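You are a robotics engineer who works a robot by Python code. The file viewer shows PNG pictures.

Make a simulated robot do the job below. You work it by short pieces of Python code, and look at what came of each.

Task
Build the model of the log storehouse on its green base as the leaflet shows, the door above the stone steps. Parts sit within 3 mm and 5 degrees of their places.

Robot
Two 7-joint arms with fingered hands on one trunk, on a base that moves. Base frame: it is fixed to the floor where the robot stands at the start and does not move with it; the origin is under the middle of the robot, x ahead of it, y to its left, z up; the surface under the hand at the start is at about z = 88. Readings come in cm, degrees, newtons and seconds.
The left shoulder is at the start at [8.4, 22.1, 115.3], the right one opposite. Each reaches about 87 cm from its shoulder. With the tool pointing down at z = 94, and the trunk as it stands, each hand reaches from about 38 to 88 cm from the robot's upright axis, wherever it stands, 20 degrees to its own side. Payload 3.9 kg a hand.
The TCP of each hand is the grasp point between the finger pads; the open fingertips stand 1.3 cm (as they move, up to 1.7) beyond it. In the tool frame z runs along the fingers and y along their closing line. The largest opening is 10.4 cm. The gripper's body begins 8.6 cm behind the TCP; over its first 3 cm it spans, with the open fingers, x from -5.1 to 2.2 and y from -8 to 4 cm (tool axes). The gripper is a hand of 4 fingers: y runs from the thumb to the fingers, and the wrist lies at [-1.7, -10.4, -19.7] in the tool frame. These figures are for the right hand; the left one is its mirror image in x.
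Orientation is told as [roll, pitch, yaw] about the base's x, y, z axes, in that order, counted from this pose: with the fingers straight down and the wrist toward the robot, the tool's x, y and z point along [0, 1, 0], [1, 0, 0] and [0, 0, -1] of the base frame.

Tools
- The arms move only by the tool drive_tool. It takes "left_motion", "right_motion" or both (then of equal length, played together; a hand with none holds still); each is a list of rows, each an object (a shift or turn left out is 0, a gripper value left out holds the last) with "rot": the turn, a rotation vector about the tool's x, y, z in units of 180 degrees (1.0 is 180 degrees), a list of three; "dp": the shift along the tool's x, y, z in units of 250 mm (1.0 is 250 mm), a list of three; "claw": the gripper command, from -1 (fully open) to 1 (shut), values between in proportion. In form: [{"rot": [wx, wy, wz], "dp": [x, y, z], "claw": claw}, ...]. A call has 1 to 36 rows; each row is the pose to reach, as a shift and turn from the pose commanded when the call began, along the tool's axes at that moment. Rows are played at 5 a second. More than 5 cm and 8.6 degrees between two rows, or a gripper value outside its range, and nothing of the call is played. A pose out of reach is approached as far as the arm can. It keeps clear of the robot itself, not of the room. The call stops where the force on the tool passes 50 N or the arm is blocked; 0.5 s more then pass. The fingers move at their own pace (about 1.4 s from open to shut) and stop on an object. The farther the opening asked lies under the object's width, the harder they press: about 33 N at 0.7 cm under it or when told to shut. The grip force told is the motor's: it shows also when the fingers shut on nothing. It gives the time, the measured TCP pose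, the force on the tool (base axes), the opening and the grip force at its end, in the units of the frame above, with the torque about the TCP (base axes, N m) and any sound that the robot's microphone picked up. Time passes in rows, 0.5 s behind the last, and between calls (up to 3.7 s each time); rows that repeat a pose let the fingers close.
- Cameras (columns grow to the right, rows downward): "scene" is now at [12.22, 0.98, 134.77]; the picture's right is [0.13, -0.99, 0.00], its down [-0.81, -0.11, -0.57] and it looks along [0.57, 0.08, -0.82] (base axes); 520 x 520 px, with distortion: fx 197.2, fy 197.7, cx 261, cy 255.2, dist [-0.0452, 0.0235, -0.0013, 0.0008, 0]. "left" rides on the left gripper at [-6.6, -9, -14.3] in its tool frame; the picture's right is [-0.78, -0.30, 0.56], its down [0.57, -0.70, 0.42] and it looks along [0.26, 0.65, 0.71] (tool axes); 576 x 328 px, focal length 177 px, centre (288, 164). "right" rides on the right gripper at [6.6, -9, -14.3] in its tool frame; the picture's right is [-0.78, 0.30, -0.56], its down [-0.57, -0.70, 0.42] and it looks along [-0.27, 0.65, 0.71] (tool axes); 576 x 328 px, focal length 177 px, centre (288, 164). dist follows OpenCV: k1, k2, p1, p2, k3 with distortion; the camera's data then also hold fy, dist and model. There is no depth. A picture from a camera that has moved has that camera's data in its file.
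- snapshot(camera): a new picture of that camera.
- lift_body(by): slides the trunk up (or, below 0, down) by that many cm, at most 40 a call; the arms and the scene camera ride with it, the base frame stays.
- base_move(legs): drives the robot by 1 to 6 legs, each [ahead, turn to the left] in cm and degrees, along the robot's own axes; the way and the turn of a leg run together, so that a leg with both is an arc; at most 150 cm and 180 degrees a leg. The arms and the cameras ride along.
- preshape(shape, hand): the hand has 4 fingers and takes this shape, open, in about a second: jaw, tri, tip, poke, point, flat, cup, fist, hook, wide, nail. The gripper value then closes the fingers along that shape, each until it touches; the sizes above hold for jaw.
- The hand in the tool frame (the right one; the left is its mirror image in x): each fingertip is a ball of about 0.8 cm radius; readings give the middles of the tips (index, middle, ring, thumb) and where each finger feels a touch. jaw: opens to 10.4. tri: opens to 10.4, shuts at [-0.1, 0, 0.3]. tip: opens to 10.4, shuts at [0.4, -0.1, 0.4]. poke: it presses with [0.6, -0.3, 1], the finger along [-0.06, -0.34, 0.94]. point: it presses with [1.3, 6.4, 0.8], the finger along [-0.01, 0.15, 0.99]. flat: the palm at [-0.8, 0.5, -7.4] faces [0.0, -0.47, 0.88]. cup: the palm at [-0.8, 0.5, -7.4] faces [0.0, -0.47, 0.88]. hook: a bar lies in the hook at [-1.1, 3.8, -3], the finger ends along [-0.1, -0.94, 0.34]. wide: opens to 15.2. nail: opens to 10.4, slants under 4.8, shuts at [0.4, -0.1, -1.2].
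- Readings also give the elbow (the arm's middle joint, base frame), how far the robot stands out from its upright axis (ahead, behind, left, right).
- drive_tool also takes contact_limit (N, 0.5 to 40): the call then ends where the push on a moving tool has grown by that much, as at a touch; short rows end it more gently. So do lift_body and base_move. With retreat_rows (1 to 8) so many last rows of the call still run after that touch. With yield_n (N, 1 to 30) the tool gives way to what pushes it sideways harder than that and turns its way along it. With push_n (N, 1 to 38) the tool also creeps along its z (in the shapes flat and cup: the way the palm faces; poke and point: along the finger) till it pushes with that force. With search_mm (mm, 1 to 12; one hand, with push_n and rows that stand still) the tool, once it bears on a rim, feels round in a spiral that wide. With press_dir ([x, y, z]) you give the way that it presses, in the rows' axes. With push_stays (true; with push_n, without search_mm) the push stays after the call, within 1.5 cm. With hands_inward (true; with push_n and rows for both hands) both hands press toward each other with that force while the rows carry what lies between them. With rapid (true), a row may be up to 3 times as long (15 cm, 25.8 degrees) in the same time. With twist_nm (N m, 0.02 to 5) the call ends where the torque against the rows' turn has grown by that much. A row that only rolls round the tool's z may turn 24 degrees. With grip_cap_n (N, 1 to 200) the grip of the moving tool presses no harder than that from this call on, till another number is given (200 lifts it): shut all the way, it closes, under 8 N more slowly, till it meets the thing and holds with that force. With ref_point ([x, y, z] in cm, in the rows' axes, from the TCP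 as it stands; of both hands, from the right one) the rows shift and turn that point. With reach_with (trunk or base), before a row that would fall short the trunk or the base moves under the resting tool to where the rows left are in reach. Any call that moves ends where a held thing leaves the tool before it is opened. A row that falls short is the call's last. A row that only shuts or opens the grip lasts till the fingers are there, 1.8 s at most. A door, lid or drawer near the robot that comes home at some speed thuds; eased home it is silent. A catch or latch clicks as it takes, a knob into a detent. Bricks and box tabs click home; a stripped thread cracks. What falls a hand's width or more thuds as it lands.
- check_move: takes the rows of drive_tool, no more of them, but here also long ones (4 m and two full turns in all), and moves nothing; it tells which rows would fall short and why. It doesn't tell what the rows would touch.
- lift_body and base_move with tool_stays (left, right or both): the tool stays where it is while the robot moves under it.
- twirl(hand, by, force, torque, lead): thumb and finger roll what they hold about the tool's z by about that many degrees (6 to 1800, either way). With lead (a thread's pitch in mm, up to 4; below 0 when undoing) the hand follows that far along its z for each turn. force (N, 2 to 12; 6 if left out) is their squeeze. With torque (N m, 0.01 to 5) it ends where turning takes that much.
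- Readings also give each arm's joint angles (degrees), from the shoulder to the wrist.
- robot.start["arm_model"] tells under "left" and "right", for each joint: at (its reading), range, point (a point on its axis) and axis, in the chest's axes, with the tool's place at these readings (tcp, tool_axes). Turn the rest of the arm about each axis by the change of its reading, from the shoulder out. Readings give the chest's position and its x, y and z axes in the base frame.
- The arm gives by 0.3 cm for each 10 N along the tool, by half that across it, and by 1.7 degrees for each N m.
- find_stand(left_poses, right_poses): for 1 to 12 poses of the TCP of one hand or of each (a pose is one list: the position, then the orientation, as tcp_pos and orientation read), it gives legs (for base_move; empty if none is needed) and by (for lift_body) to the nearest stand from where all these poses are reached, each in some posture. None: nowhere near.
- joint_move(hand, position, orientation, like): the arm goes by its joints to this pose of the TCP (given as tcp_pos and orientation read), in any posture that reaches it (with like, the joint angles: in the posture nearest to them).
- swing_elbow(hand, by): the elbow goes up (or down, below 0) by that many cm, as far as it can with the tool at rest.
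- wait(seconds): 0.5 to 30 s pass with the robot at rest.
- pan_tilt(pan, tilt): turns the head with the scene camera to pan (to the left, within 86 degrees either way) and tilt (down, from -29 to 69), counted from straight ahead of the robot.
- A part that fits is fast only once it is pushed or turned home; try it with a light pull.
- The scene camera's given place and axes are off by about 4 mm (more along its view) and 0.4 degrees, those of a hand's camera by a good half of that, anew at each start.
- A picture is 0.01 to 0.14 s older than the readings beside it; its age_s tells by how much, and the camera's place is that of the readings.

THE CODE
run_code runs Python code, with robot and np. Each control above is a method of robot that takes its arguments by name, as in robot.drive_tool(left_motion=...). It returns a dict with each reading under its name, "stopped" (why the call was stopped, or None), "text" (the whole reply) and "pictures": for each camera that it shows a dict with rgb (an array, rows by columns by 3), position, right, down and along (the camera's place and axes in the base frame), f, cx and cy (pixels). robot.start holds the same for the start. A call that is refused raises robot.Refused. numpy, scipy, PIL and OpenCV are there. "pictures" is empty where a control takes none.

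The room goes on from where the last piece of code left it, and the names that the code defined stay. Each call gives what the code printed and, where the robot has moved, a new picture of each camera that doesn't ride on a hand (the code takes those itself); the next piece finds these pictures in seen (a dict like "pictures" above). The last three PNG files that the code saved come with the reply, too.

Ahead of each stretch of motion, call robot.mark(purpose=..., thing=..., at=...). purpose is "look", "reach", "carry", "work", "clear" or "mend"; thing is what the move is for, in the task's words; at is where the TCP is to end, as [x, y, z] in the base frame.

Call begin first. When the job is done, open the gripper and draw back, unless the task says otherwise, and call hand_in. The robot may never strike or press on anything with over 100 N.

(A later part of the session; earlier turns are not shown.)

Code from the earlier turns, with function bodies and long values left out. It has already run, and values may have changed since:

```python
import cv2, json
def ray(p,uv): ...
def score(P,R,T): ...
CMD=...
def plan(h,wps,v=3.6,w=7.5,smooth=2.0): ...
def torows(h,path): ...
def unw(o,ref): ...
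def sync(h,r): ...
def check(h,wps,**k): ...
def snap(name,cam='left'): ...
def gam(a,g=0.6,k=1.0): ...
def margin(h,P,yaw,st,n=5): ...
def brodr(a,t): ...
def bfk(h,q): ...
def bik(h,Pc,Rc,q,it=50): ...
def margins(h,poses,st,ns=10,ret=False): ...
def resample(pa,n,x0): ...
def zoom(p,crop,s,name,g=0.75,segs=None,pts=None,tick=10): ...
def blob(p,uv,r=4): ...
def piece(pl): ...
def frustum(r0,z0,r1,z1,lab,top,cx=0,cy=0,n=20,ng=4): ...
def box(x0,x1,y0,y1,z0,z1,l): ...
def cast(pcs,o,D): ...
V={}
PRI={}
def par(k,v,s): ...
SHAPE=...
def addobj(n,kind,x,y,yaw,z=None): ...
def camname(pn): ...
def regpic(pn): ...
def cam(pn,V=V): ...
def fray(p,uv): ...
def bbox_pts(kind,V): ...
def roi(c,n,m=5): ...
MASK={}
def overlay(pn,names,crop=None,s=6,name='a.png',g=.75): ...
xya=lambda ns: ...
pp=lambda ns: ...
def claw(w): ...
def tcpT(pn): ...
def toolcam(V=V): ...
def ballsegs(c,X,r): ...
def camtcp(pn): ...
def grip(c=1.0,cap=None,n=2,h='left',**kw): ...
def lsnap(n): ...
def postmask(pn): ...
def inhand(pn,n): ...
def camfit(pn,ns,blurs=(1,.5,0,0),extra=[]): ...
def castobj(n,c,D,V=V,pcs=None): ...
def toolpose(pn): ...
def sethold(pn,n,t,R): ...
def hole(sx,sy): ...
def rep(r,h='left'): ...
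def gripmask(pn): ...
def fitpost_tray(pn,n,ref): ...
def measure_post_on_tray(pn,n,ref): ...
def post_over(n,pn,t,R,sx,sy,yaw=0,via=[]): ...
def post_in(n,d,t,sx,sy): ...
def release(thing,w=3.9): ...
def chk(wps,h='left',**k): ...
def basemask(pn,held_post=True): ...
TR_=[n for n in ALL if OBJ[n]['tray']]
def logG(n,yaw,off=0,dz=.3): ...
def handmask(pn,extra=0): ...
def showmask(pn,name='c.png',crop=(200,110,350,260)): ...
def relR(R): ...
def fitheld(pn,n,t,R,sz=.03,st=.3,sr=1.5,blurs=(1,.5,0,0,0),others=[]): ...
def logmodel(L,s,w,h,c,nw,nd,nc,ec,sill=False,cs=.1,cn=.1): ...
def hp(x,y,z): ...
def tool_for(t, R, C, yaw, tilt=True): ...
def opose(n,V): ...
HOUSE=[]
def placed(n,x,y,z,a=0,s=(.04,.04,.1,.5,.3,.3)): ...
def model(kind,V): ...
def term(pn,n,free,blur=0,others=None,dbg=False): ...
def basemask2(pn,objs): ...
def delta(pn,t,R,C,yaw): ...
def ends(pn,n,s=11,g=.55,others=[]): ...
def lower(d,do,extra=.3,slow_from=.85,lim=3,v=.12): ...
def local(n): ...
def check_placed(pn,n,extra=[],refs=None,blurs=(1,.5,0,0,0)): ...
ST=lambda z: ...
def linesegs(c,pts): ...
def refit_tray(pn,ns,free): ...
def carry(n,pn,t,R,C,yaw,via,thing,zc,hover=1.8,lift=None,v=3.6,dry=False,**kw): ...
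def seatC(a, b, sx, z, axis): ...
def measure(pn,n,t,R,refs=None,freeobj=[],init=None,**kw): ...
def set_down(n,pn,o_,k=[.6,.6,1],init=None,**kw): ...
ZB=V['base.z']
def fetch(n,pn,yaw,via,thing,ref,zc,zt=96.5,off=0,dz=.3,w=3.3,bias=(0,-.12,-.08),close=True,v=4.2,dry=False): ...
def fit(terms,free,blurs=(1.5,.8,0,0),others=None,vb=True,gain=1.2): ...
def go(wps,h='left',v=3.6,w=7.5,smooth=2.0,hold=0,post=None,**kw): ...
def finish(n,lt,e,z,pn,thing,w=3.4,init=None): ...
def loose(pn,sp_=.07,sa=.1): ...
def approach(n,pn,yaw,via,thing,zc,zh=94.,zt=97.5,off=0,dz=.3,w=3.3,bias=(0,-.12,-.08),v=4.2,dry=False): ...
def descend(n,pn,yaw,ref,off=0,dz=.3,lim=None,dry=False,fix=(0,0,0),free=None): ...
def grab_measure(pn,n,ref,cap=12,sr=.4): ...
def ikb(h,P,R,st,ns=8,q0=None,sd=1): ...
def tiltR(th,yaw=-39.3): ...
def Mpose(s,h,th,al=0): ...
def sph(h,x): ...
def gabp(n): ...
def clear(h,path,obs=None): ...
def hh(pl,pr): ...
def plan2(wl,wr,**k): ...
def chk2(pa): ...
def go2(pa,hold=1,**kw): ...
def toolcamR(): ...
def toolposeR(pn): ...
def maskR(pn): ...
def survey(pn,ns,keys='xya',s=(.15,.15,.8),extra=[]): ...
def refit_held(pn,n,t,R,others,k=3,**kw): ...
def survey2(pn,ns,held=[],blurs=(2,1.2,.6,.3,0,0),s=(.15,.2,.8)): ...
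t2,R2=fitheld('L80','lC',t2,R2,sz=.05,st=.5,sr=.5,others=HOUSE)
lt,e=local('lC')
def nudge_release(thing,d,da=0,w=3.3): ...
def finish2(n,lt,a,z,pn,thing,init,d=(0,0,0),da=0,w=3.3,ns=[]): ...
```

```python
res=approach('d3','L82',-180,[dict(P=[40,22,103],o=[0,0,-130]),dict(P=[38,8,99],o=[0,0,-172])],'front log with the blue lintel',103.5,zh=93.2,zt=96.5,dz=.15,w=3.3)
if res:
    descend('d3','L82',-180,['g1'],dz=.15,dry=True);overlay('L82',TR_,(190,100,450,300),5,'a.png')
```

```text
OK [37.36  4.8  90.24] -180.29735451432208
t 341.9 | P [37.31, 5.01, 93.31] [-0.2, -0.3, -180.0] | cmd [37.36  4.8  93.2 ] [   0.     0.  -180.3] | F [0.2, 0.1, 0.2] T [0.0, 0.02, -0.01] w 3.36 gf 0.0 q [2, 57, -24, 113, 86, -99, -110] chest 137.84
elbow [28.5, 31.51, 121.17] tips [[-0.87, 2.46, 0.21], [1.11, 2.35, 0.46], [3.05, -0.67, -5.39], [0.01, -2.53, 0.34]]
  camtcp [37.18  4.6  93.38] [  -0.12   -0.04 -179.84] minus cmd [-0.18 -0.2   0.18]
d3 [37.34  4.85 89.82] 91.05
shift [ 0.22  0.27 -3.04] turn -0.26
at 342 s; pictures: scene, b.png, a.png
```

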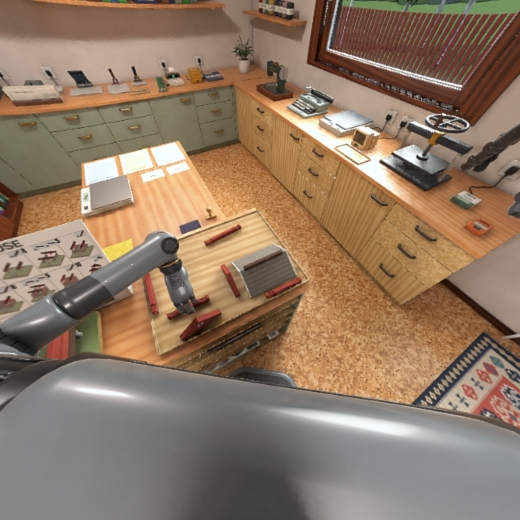

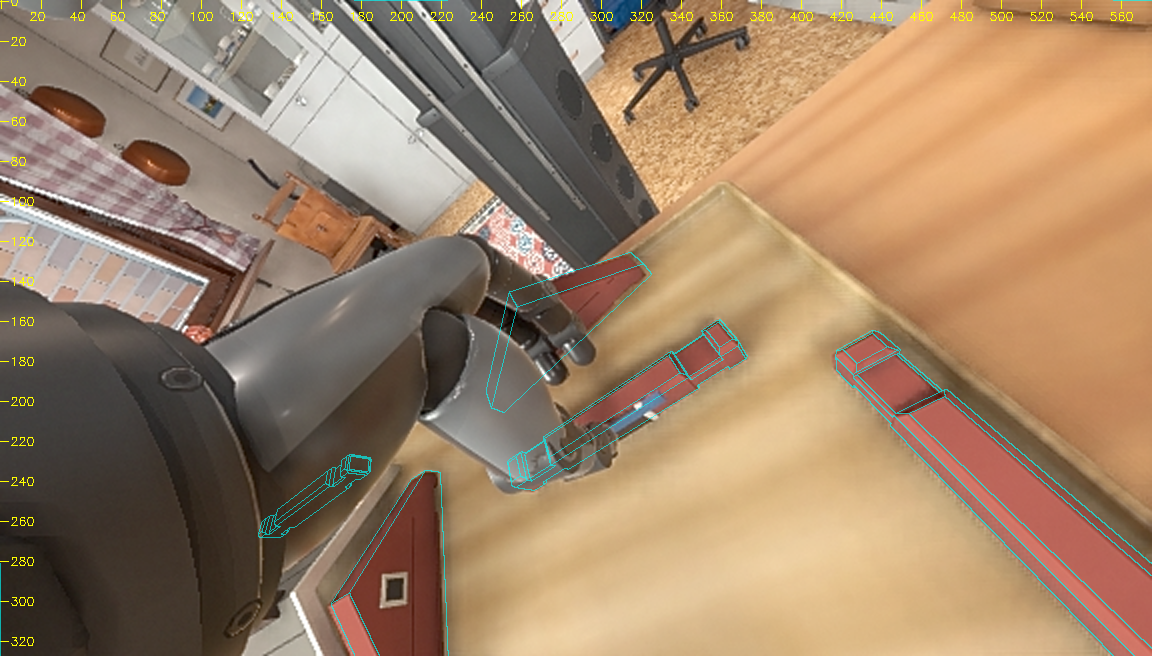

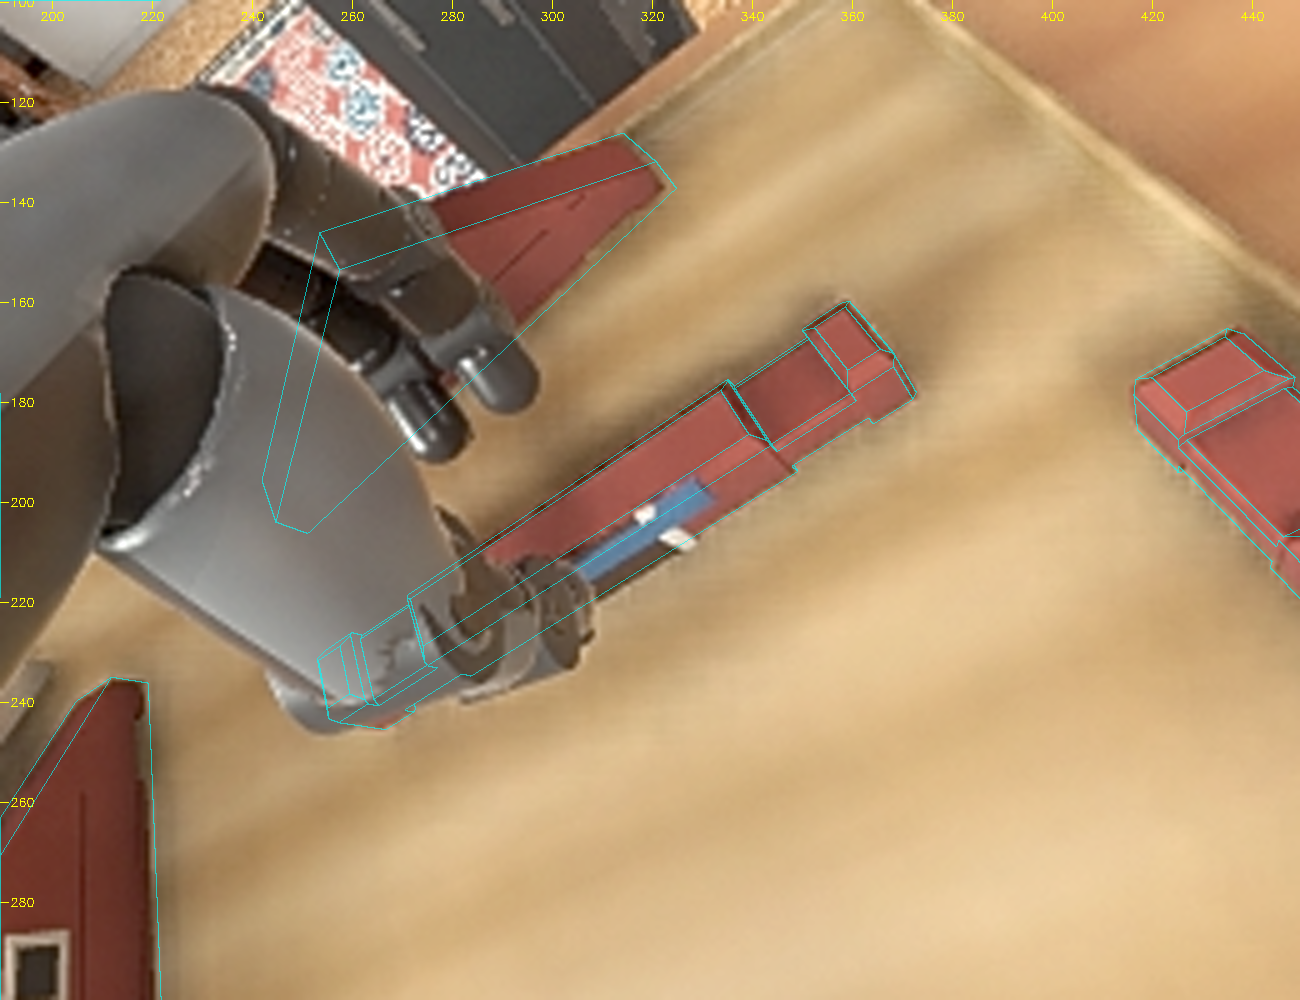

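```python
descend('d3','L82',-180,['g1','g2','lA'],dz=.15)
t,R=grab_measure('L83','d3',['g1','g2','lA']);t,R=refit_held('L83','d3',t,R,TR_,sr=.3);overlay('L83',['d3'],name='b.png')
Cm=seatC('lF','lC',-1,ZB+9.83,0);C=hp(-6.95,0,ZB+9.83);print(Cm,C)
vias=[[dict(P=[46,10,101],o=[0,0,-110]),dict(P=[49,20,104.5],o=[0,0,-35]),dict(P=[43,39,105],o=[0,0,0])],
      [dict(P=[44,14,102],o=[0,0,-120]),dict(P=[45,30,105],o=[0,0,-50]),dict(P=[39,42,105],o=[0,0,-8])]]
for via in vias:carry('d3','L84',t,R,C,0,via,'',104.5,hover=1.4,lift=95.5,v=4.2,dry=True)
```

```text
d3 [37.34  4.82 89.82] 91.06
shift [ 0.22  0.26 -3.04] turn -0.2
t 347.1 | P [37.41, 5.1, 90.22] [0.1, -0.1, 179.6] | cmd [37.58  5.06 90.16] [   0.     0.  -180.5] | F [0.23, 0.07, -0.15] T [-0.01, 0.02, 0.01] w 1.53 gf 11.7 q [3, 55, -27, 108, 83, -97, -113] chest 137.84
    left_touch [[-0.84, 0.97, 0.42], [1.16, 0.82, 0.39], None, [-0.02, -0.9, 0.25]]
tips [[-0.78, 1.52, 0.37], [1.16, 1.36, 0.39], [3.03, -0.68, -5.67], [-0.06, -1.51, 0.21]]
  camtcp [37.36  4.93 90.47] [  -0.02   -0.08 -180.42] minus cmd [-0.22 -0.13  0.31]
L83 in hand [ 0.09 -0.05  0.51] yaw/tilt/roll [-4.08 -0.08  0.23] tool [37.38  4.91 90.34] [ -0.11  -0.03 179.58]
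L83 in hand [ 0.09 -0.06  0.51] yaw/tilt/roll [-4.29 -0.07  0.33] tool [37.38  4.91 90.34] [ -0.11  -0.03 179.58]
L83 in hand [ 0.09 -0.07  0.51] yaw/tilt/roll [-4.29 -0.07  0.41] tool [37.38  4.91 90.34] [ -0.11  -0.03 179.58]
notches [33.35 50.3 ] [33.27 39.34] span 10.95 z 99.18
[ 33.31  44.82 100.38] [ 33.2   44.82 100.38]
OK
OK
at 350 s; pictures: scene, a.png, b.png
```

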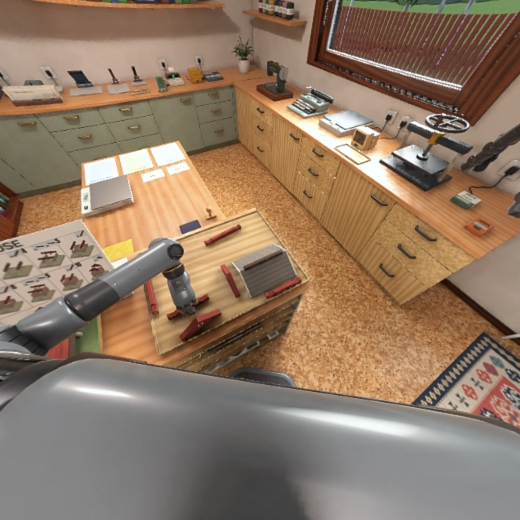

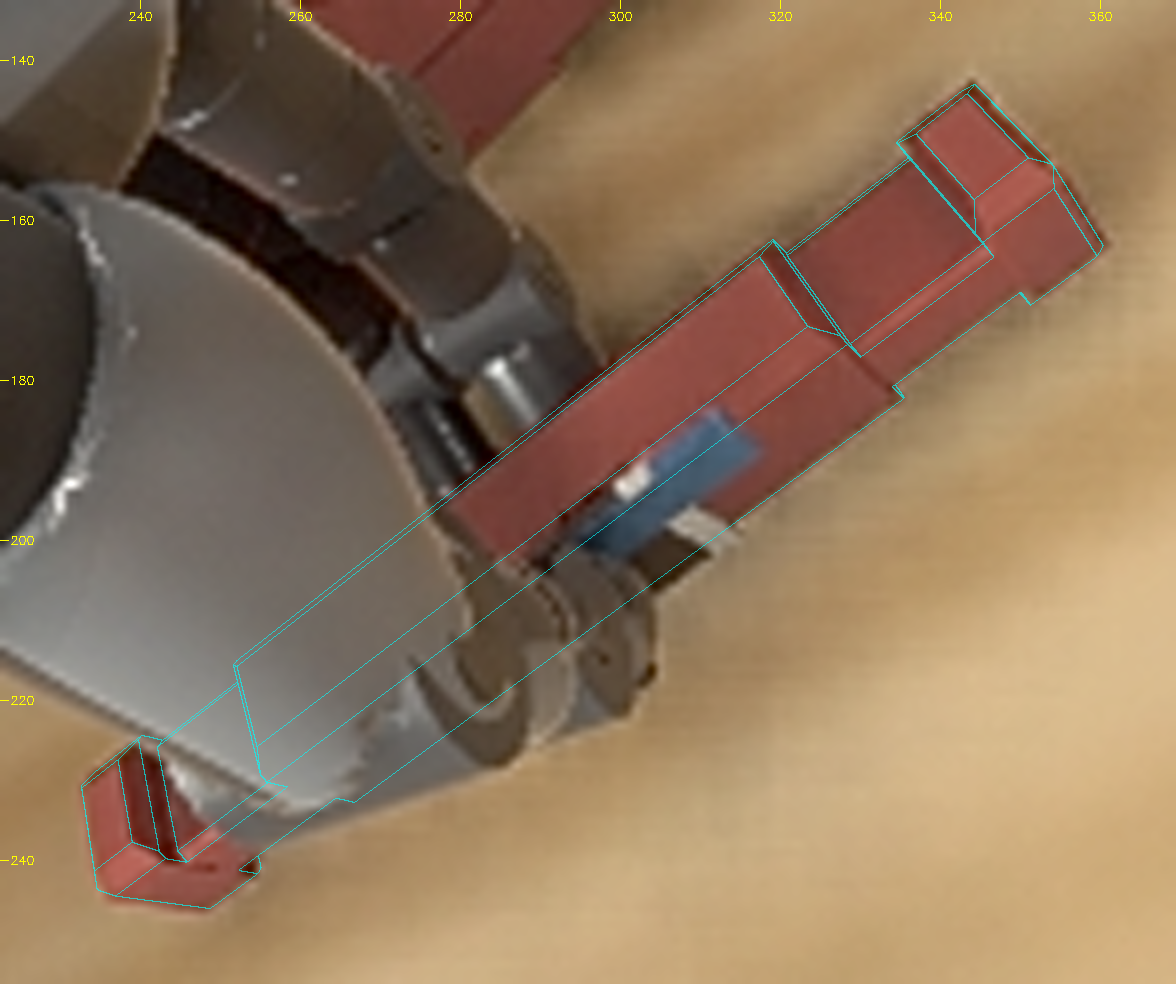

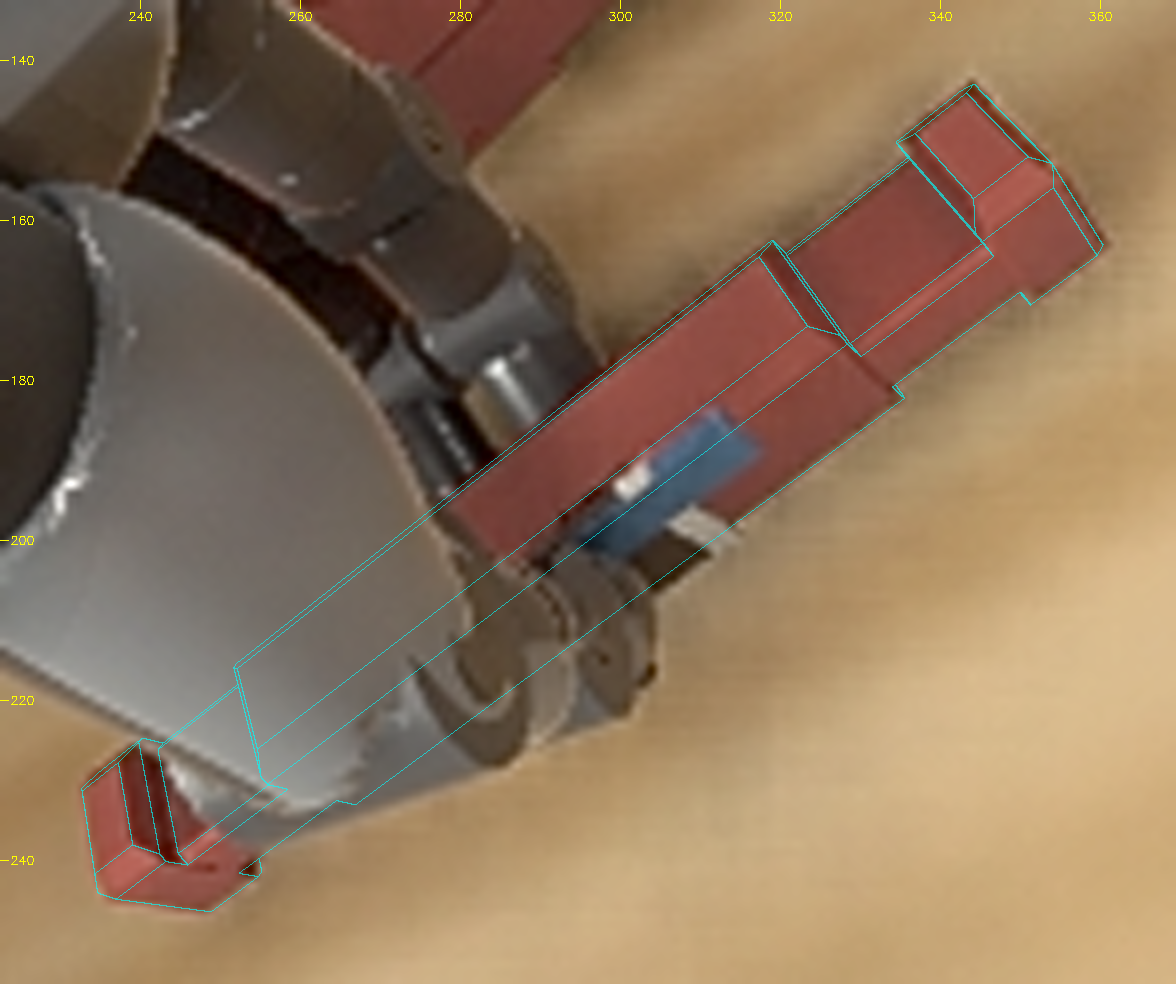

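```python
o_=carry('d3','L84',t,R,C,0,vias[1],'front log with the blue lintel',104.5,hover=1.45,lift=95.5,v=4.2)
if o_:
    survey2('L84',['d2','sB','lF','lC','lB','lE','d1','sA'],['d3'],blurs=(1,.6,.3,0,0),s=(.15,.15,.5))
    t1,R1=fitheld('L84','d3',o_[0],o_[1],sz=.01,st=.2,sr=.3,others=HOUSE);print(seatC('lF','lC',-1,ZB+9.83,0));d,do=delta('L84',t1,R1,C,0)
    overlay('L84',['base']+HOUSE+['d3'],(190,60,470,300),4,'a.png')
```

```text
OK
t 358.1 | P [32.95, 44.89, 102.33] [-0.4, 0.1, -4.4] | cmd [ 33.26  44.72 102.34] [-0.1 -0.  -4.4] | F [0.1, -0.6, -0.1] T [0.01, 0.0, 0.01] w 1.32 gf 12.5 q [-55, 2, 59, 129, 63, -65, -24] chest 137.6
    left_touch [[-0.86, 0.86, 0.38], [1.1, 0.76, 0.47], None, [0.06, -0.9, 0.22]]
elbow [-7.47, 29.44, 120.2] tips [[-0.78, 1.52, 0.37], [1.13, 1.32, 0.34], [3.01, -0.29, -6.45], [-0.04, -1.42, 0.38]]
  camtcp [ 32.95  44.76 102.39] [-0.43 -0.03 -4.47] minus cmd [-0.3   0.04  0.05]
camcorr [-0.09 -0.    0.04  0.03 -0.02 -0.08]
L84 in hand [ 0.11 -0.1   0.5 ] yaw/tilt/roll [-4.29 -0.3   0.53] tool [ 33.02  44.83 102.42] [-0.48 -0.09 -4.43]
delta [ 0.27 -0.12 -1.54] dori [0.18 0.09 0.03]
d2 on base [-6.83  0.    7.43] rpy [ 0.    0.   89.43]
sB on base [7.14 0.08 7.43] rpy [ 0.    0.   90.06]
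lF on base [0.17 5.42 8.63] rpy [ 0.    0.   -0.16]
lC on base [ 0.06 -5.51  8.63] rpy [ 0.    0.   -0.11]
lB on base [ 0.09 -5.54  6.23] rpy [0.  0.  0.3]
lE on base [0.11 5.46 6.23] rpy [0.   0.   0.31]
d1 on base [-6.94 -0.09  5.04] rpy [ 0.    0.   89.99]
sA on base [7.08 0.1  5.04] rpy [ 0.    0.   90.09]
L84 in hand [ 0.11 -0.1   0.5 ] yaw/tilt/roll [-4.36 -0.46  0.66] tool [ 33.    44.81 102.4 ] [-0.44 -0.07 -4.4 ]
notches [33.33 50.26] [33.2  39.33] span 10.94 z 99.18
[ 33.26  44.79 100.38]
delta [ 0.29 -0.1  -1.52] dori [-0.02  0.07 -0.06]
at 359 s; pictures: scene, a.png
```

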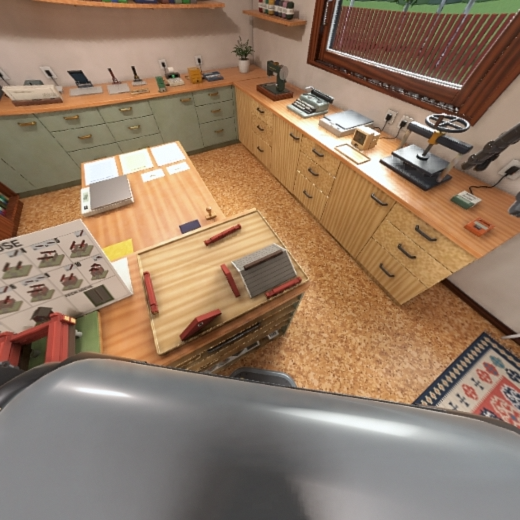

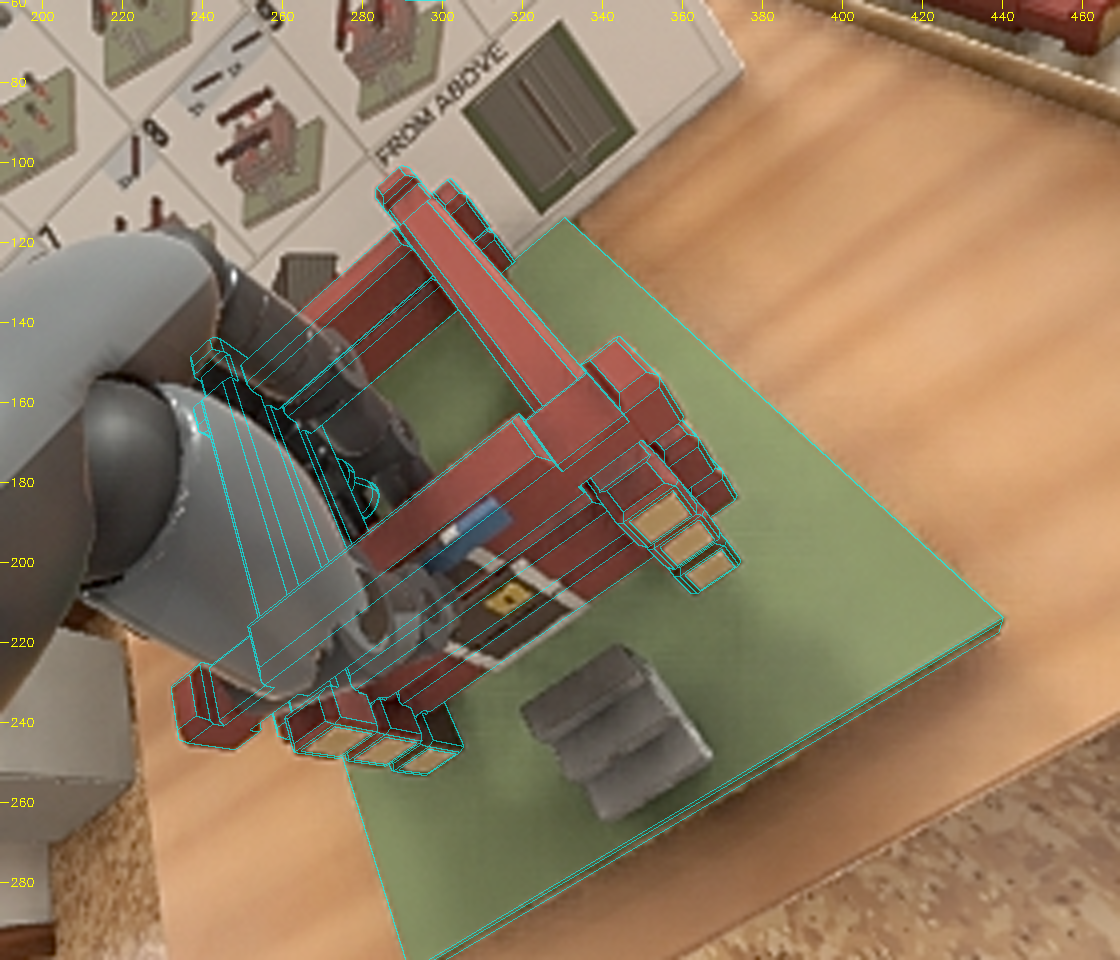

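```python
d=d+[-.07,.02,0]
t2,R2,lt,e=set_down('d3','L85',(t1,R1,d,do),init='L84',slow_from=.75,v=.15,lim=3)
```

```text
t 363.1 | P [33.18, 44.68, 100.83] [-0.3, 0.0, -4.4] | cmd [ 33.47  44.64 100.83] [-0.1  0.  -4.5] | F [0.6, -0.2, 0.6] T [0.01, -0.03, 0.02] w 1.38 gf 12.0 q [-54, 2, 57, 127, 62, -64, -25] chest 137.6
   STOP: stopped in row 10 (left hand): the force on the tool changed by as much as was asked; the commanded pose now lies on the row's line, as far along as the tool got
    left_touch [[-0.8, 0.88, 0.48], [1.09, 0.78, 0.33], None, [0.1, -0.9, 0.33]]
height above seat 0.01
tips [[-0.78, 1.52, 0.37], [1.08, 1.3, 0.33], [3.01, -0.29, -6.45], [-0.04, -1.42, 0.38]]
  camtcp [ 33.26  44.57 100.9 ] [-0.52 -0.01 -4.46] minus cmd [-0.22 -0.07  0.07]
camcorr [-0.09  0.08  0.07 -0.03  0.08 -0.  ]
L85 in hand [ 0.11 -0.14  0.43] yaw/tilt/roll [-4.55 -0.8   1.15] tool [ 33.26  44.69 100.84] [-0.57  0.06 -4.48]
d3 on base [-7.02 -0.02  9.86] rpy [ -1.2    0.23 -89.83]
at 364 s; pictures: scene, a.png, b.png
```

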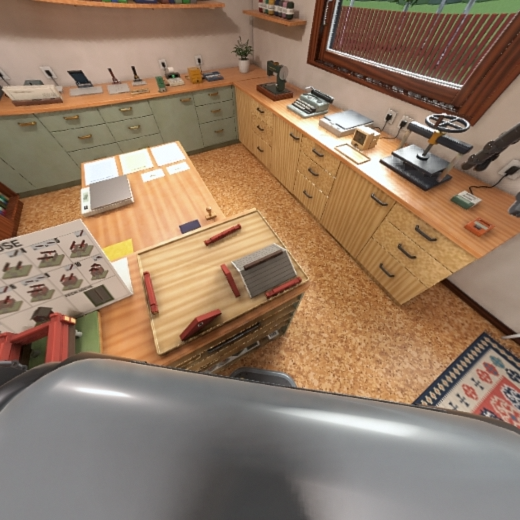

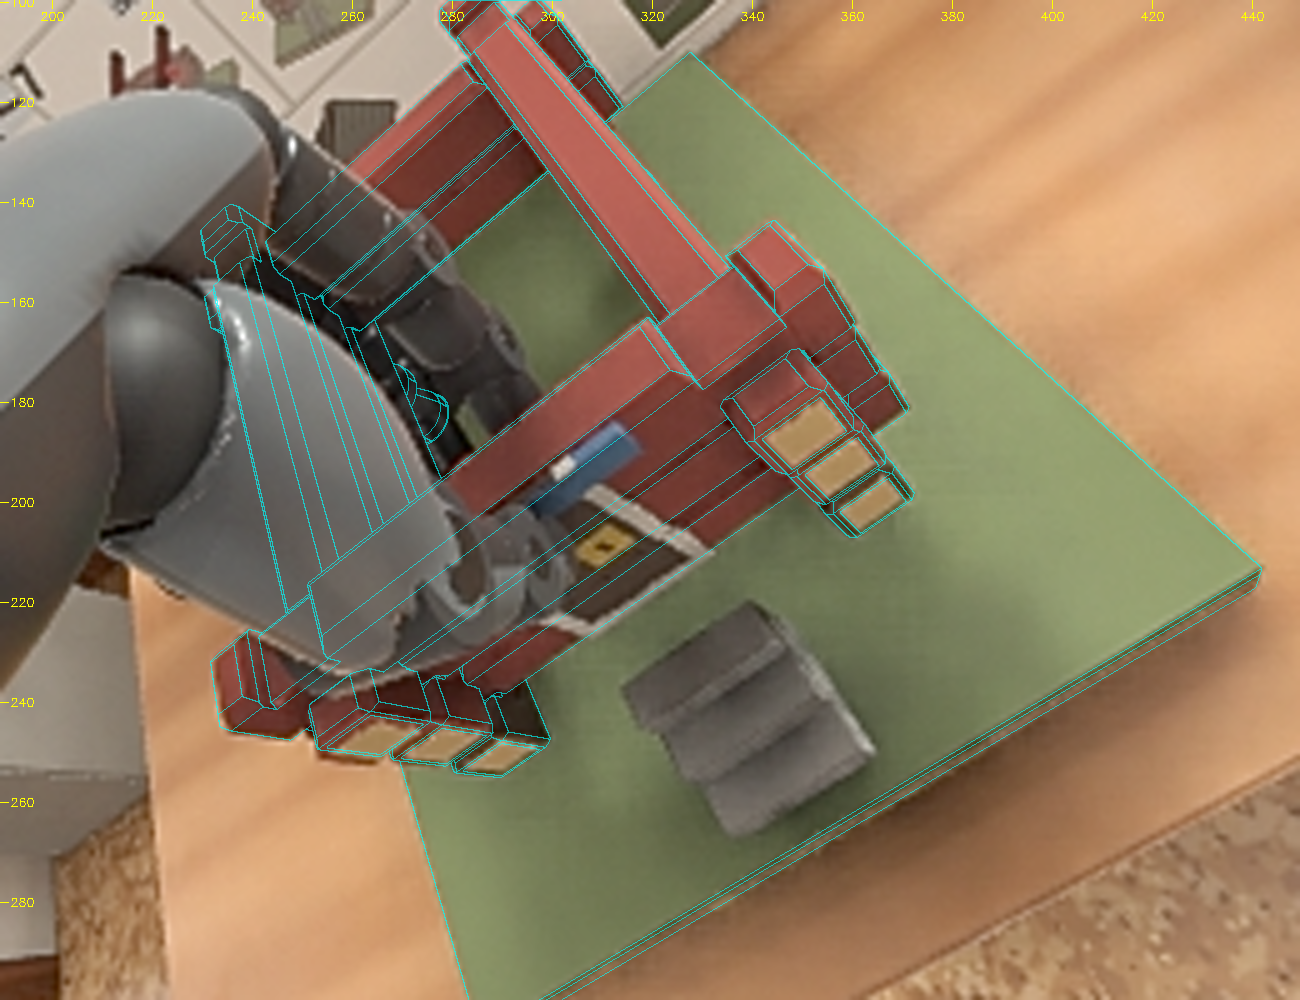

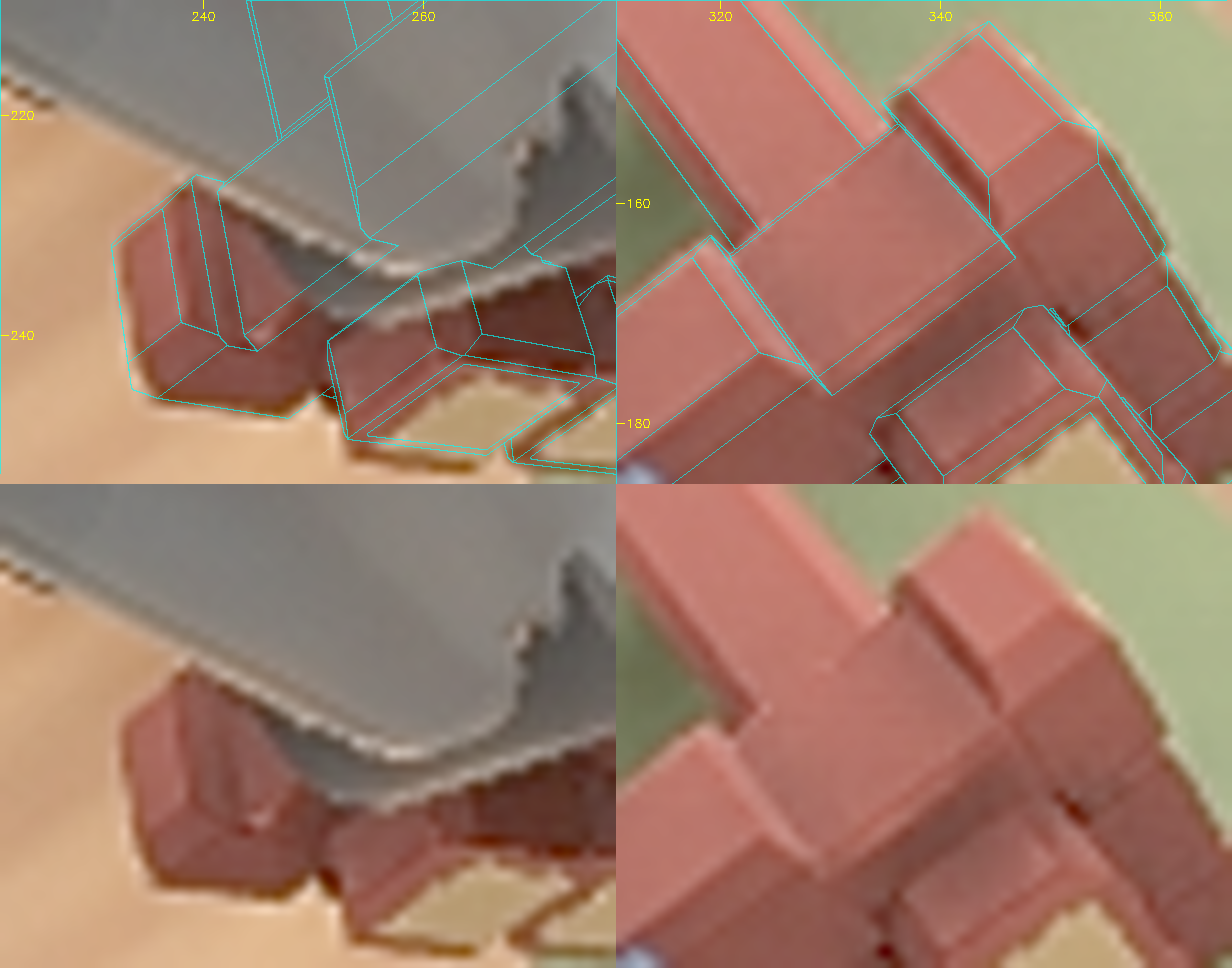

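```python
V['lF.x']-=.12
finish2('d3',lt,90.1,9.83,'L86','front log with the blue lintel','L85',ns=['d2','sB','lF','lC','lB','lE','d1','sA'])
```

```text
t 365.3 | P [33.18, 44.69, 100.8] [-0.4, 0.1, -4.4] | cmd [ 33.47  44.64 100.83] [-0.1  0.  -4.5] | F [0.09, 0.21, 0.68] T [0.04, -0.01, 0.01] w 3.22 gf 0.1 q [-54, 2, 57, 127, 62, -64, -25] chest 137.6
  camtcp [ 33.25  44.58 100.87] [-0.54 -0.   -4.46] minus cmd [-0.22 -0.06  0.04]
d3 on base [-7.05 -0.01  9.87] rpy [ 0.09  0.11 90.05]
d3 on base [-7.06 -0.03  9.83] rpy [ 0.    0.   90.09]
d2 on base [-6.9  -0.    7.43] rpy [ 0.    0.   89.42]
sB on base [7.07 0.08 7.43] rpy [ 0.  0. 90.]
lF on base [-0.01  5.46  8.63] rpy [ 0.    0.   -0.15]
lC on base [ 0.   -5.53  8.63] rpy [0.   0.   0.02]
lB on base [ 0.11 -5.53  6.23] rpy [0.   0.   0.33]
lE on base [0.11 5.49 6.23] rpy [0.   0.   0.28]
d1 on base [-6.88 -0.08  5.04] rpy [ 0.    0.   89.77]
sA on base [7.08 0.08 5.04] rpy [ 0.    0.   90.13]
at 366 s; pictures: scene, c.png
```

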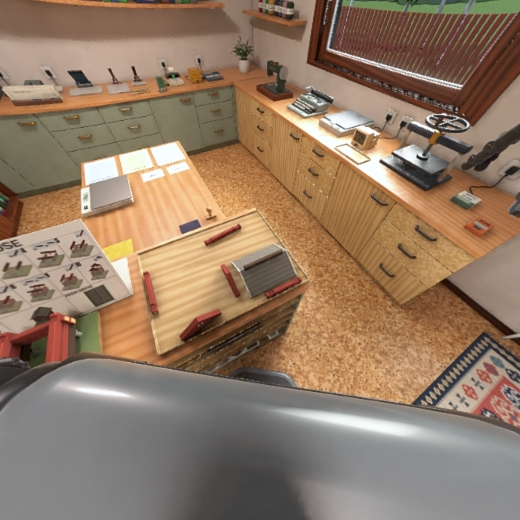

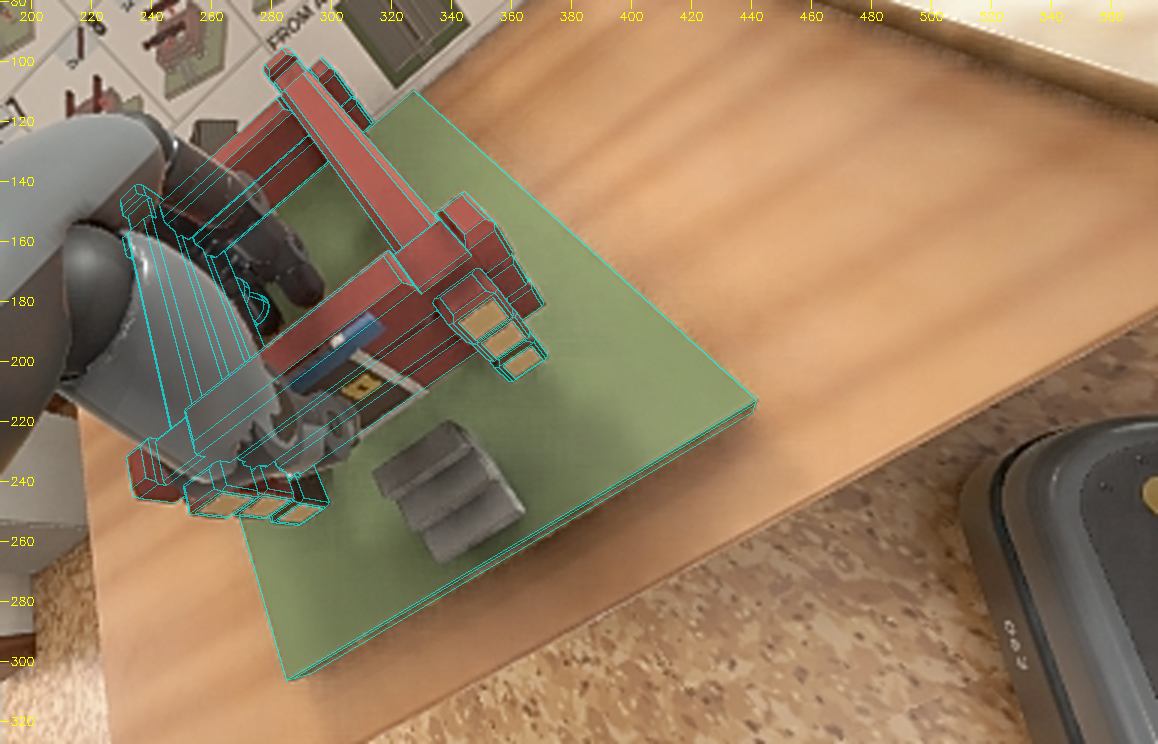

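```python
zoom(cam('L59'),(350,230,520,328),7,'a.png');zoom(cam('L72'),(320,0,576,200),5,'b.png');zoom(cam('L53'),(350,30,576,260),4,'c.png')
```

```text
at 366 s; pictures: a.png, b.png, c.png
```

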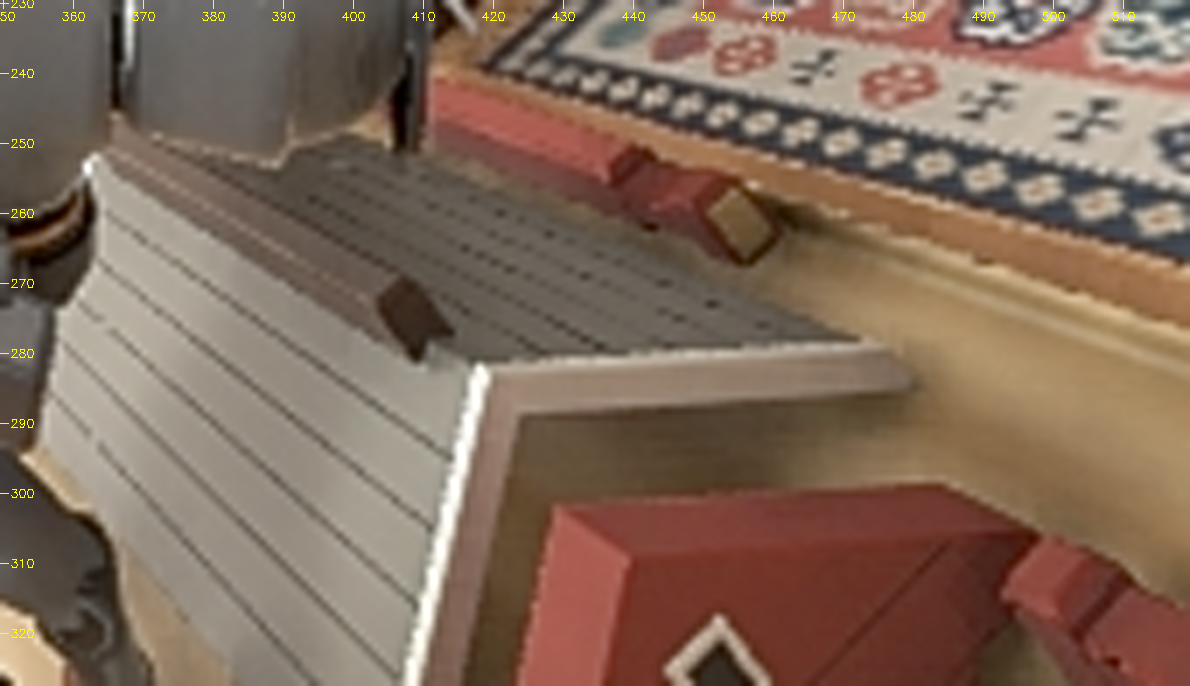

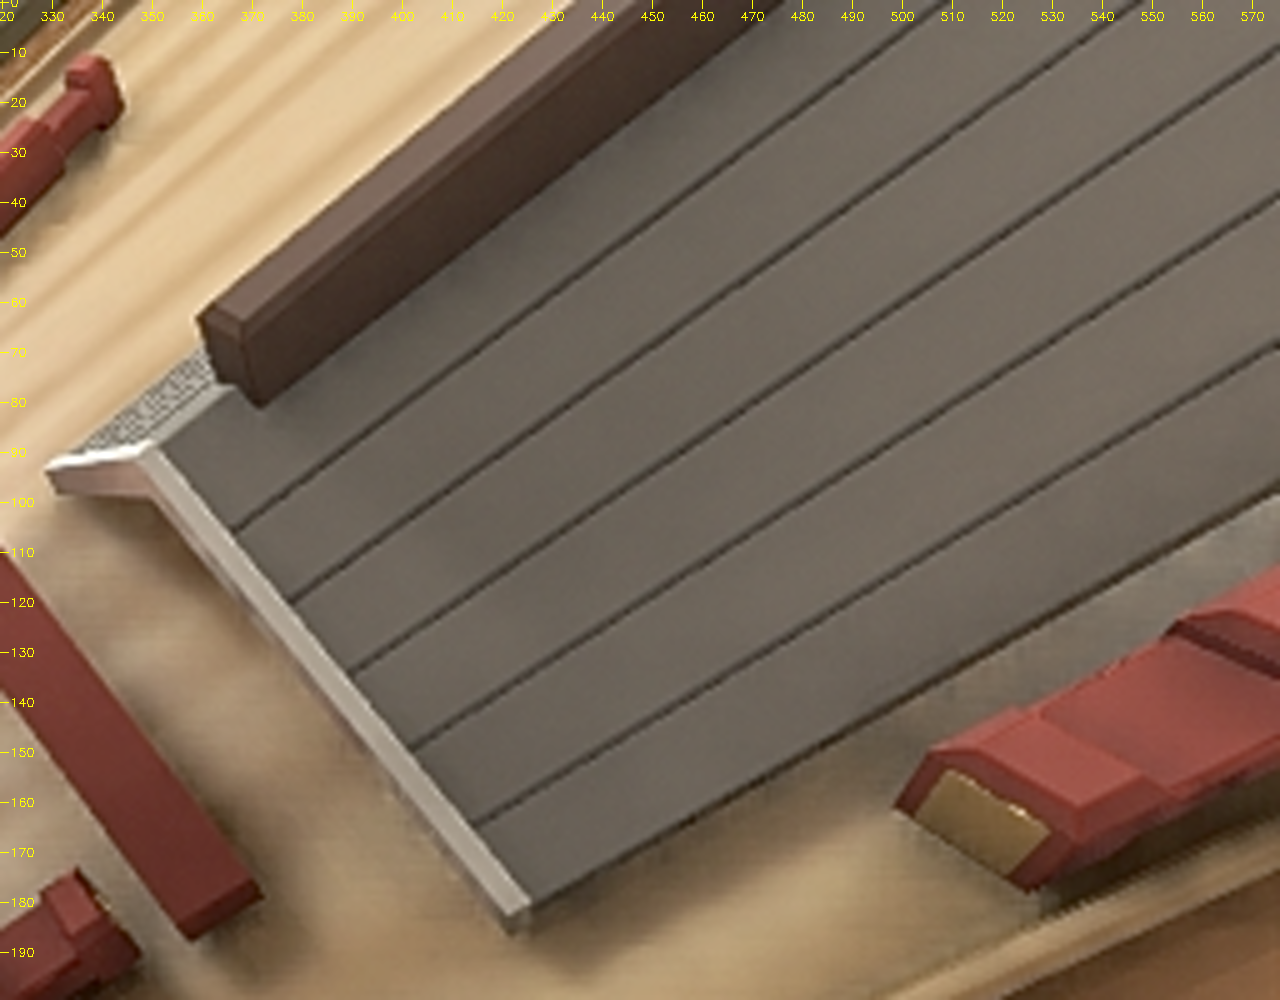

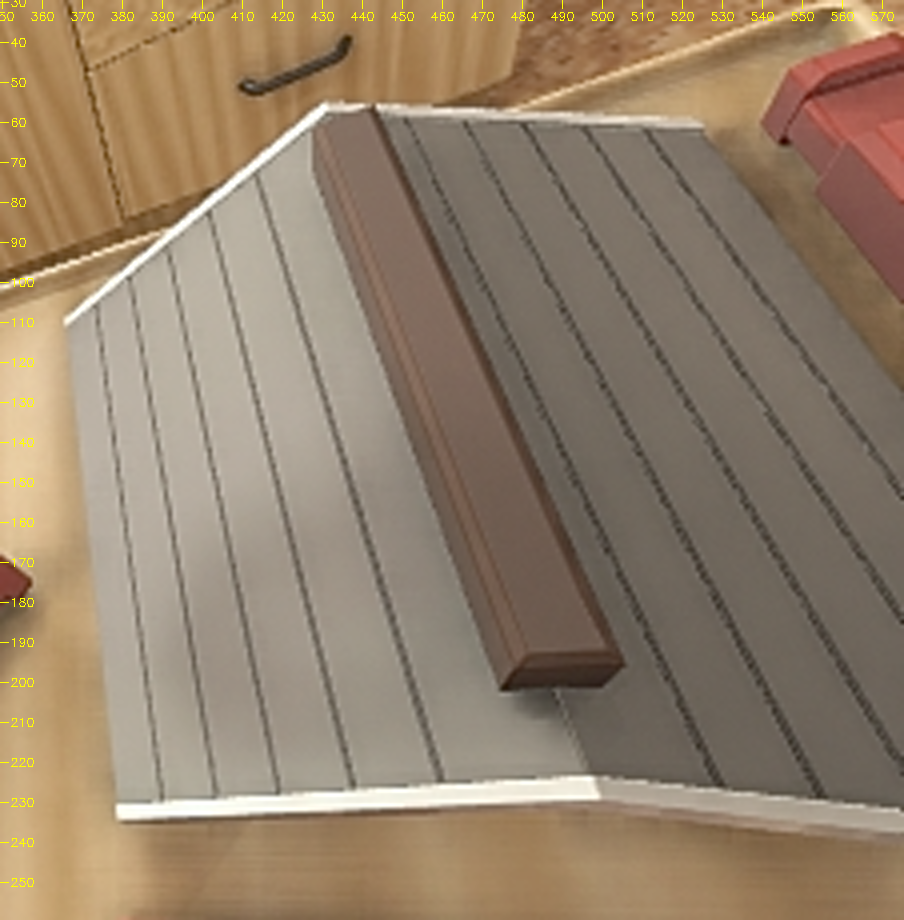

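```python
def T3(*obs):
    A=np.zeros((3,3));b=np.zeros(3);rs=[]
    for pn,uv in obs:
        c=cam(pn);d=ray(c,np.array([uv],float))[0];d/=np.linalg.norm(d);M=np.eye(3)-np.outer(d,d);A+=M;b+=M@c['position'];rs.append((M,c['position']))
    X=np.linalg.solve(A,b);return X.round(2),[round(float(np.linalg.norm(M@(X-p))),2) for M,p in rs]
print('apex',T3(('L72',(349,88.5)),('L54',(498,226)),('L59',(418,282))))
print('beam',T3(('L72',(364,62)),('L54',(490,192.5)),('L59',(406,272))))
print('far apex',T3(('L54',(432,56)),('L59',(363,252))))
print('eave+x',T3(('L54',(379,232.5)),('L72',(329,93))))
print('eave-x',T3(('L59',(474,279)),('L72',(423,181))))
```

```text
apex (array([ 38.8 , -16.17,  95.47]), [0.1, 0.05, 0.09])
beam (array([ 38.83, -18.2 ,  96.62]), [0.16, 0.08, 0.22])
far apex (array([ 38.69, -37.32,  94.21]), [0.24, 0.24])
eave+x (array([ 47.61, -16.11,  89.7 ]), [0.02, 0.02])
eave-x (array([ 30.06, -16.16,  89.72]), [0.02, 0.02])
at 366 s; pictures: none, as the robot has not moved
```

```python
_model2=model
def model(kind,V):
    if kind!='roof':return _model2(kind,V)
    L,W,H,k,th,tw,tu,tt=[V[x] for x in('rL','rW','rH','rk','rt','rtw','rtu','rtt')];bL,bw,bH,bc=[V[x] for x in('rbL','rbw','rbH','rbc')];o=[]
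    for sg,l in((1,0),(-1,1)):
        o.append(piece([((0,sg*k,1),H,1+l),((0,-sg*k,-1),-(H-th),3+l),((0,sg,0),W,5+l),((0,-sg,0),0,1+l),((1,0,0),L/2-tw,7),((-1,0,0),L/2-tw,7)]))
        for sx,m in((1,0),(-1,2)):
            o.append(piece([((0,sg*k,1),H+tu,9+l+m),((0,-sg*k,-1),-(H+tu-tt),13+l+m),((0,sg,0),W,17+l+m),((0,-sg,0),0,9+l+m),((sx,0,0),L/2,21+m),((-sx,0,0),-(L/2-tw),22+m)]))
    o.append(piece([((0,0,1),bH,25),((0,0,-1),-(H-th),26),((0,1,0),bw/2,27),((0,-1,0),bw/2,28),((1,0,0),bL/2,29),((-1,0,0),bL/2,30),((0,1,1),bw/2+bH-bc,31),((0,-1,1),bw/2+bH-bc,32),((1,0,1),bL/2+bH-bc,33),((-1,0,1),bL/2+bH-bc,34)]))
    return o
RP=dict(rL=(20,.5),rW=(8.8,.3),rH=(6.7,.3),rk=(.65,.05),rt=(.9,.2),rtw=(.4,.1),rtu=(.08,.05),rtt=(1.0,.2),rbL=(16,.5),rbw=(1.4,.2),rbH=(7.95,.3),rbc=(.2,.08))
for k,(v,s) in RP.items():par(k,v,s)
SHAPE['roof']=list(RP);addobj('roof','roof',38.83,-26.1,90);PRI['roof.x']=(38.83,.3);PRI['roof.y']=(-26.1,.5);PRI['roof.a']=(90,2)
if 'roof' not in TR_:TR_.append('roof')
_bb=bbox_pts
def bbox_pts(kind,V):
    if kind!='roof':return _bb(kind,V)
    return np.array([[x,y,z] for x in np.linspace(-10.3,10.3,7) for y,z in((-9,0),(-9,1.3),(-4,4.5),(-1,8.2),(1,8.2),(4,4.5),(9,1.3),(9,0))])
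RPICS=['L51','L52','L54','L55','L57','L59','L60','L72','L73','L77','R4']
for pn in RPICS:
    if pn[0]=='L' and pn not in('L59','L60'):handmask(pn)
cv2.fillPoly(MASK['L59'],[np.array([(320,180),(412,180),(412,254),(366,254),(358,290),(375,328),(310,328)],np.int32)],1)
V['sC.x']+=.3;PRI['sC.x']=(V['sC.x'],.5);PRI['sC.y']=(V['sC.y'],.5);PRI['sC.a']=(V['sC.a'],2)
terms=[(pn,m) for pn in RPICS for m in('roof','sC','g2')]
fit(terms,list(RP)+xya(['roof','sC']),blurs=(3,2,1.2),vb=True,gain=1.4,others=['roof','sC','g2','g1'])
sd=fit(terms,list(RP)+xya(['roof','sC','g2'])+pp(RPICS),blurs=(1,.5,0,0),vb=True,gain=1.4,others=['roof','sC','g2','g1'])
print({k:round(V[k],2) for k in list(RP)+xya(['roof','sC','g2'])})
overlay('L72',TR_,(320,0,576,200),5,'a.png');overlay('L54',TR_,(350,30,576,260),4,'b.png');overlay('L60',TR_,(340,220,576,328),5,'c.png')
```

```text
blur 3 err 10.8 n 25 max step 0.064 rtt
blur 2 err 11.3 n 25 max step 0.073 rt
blur 1.2 err 12.3 n 25 max step 0.068 sC.a
blur 1 err 12.5 n 25 max step 0.310 R4.5
blur 0.5 err 13.6 n 25 max step 0.156 R4.5
blur 0 err 14.4 n 25 max step 0.089 R4.5
blur 0 err 14.2 n 25 max step 0.051 R4.5
{'rL': np.float64(20.15), 'rW': np.float64(8.71), 'rH': np.float64(6.68), 'rk': np.float64(0.65), 'rt': np.float64(0.96), 'rtw': np.float64(0.42), 'rtu': np.float64(0.15), 'rtt': np.float64(0.78), 'rbL': np.float64(15.94), 'rbw': np.float64(1.47), 'rbH': np.float64(8.05), 'rbc': np.float64(0.25), 'roof.x': np.float64(38.83), 'roof.y': np.float64(-26.06), 'roof.a': np.float64(90.02), 'sC.x': np.float64(27.99), 'sC.y': np.float64(-28.49), 'sC.a': np.float64(89.6), 'g2.x': np.float64(40.4), 'g2.y': np.float64(-12.3), 'g2.a': np.float64(-0.26)}
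at 366 s; pictures: a.png, b.png, c.png
```

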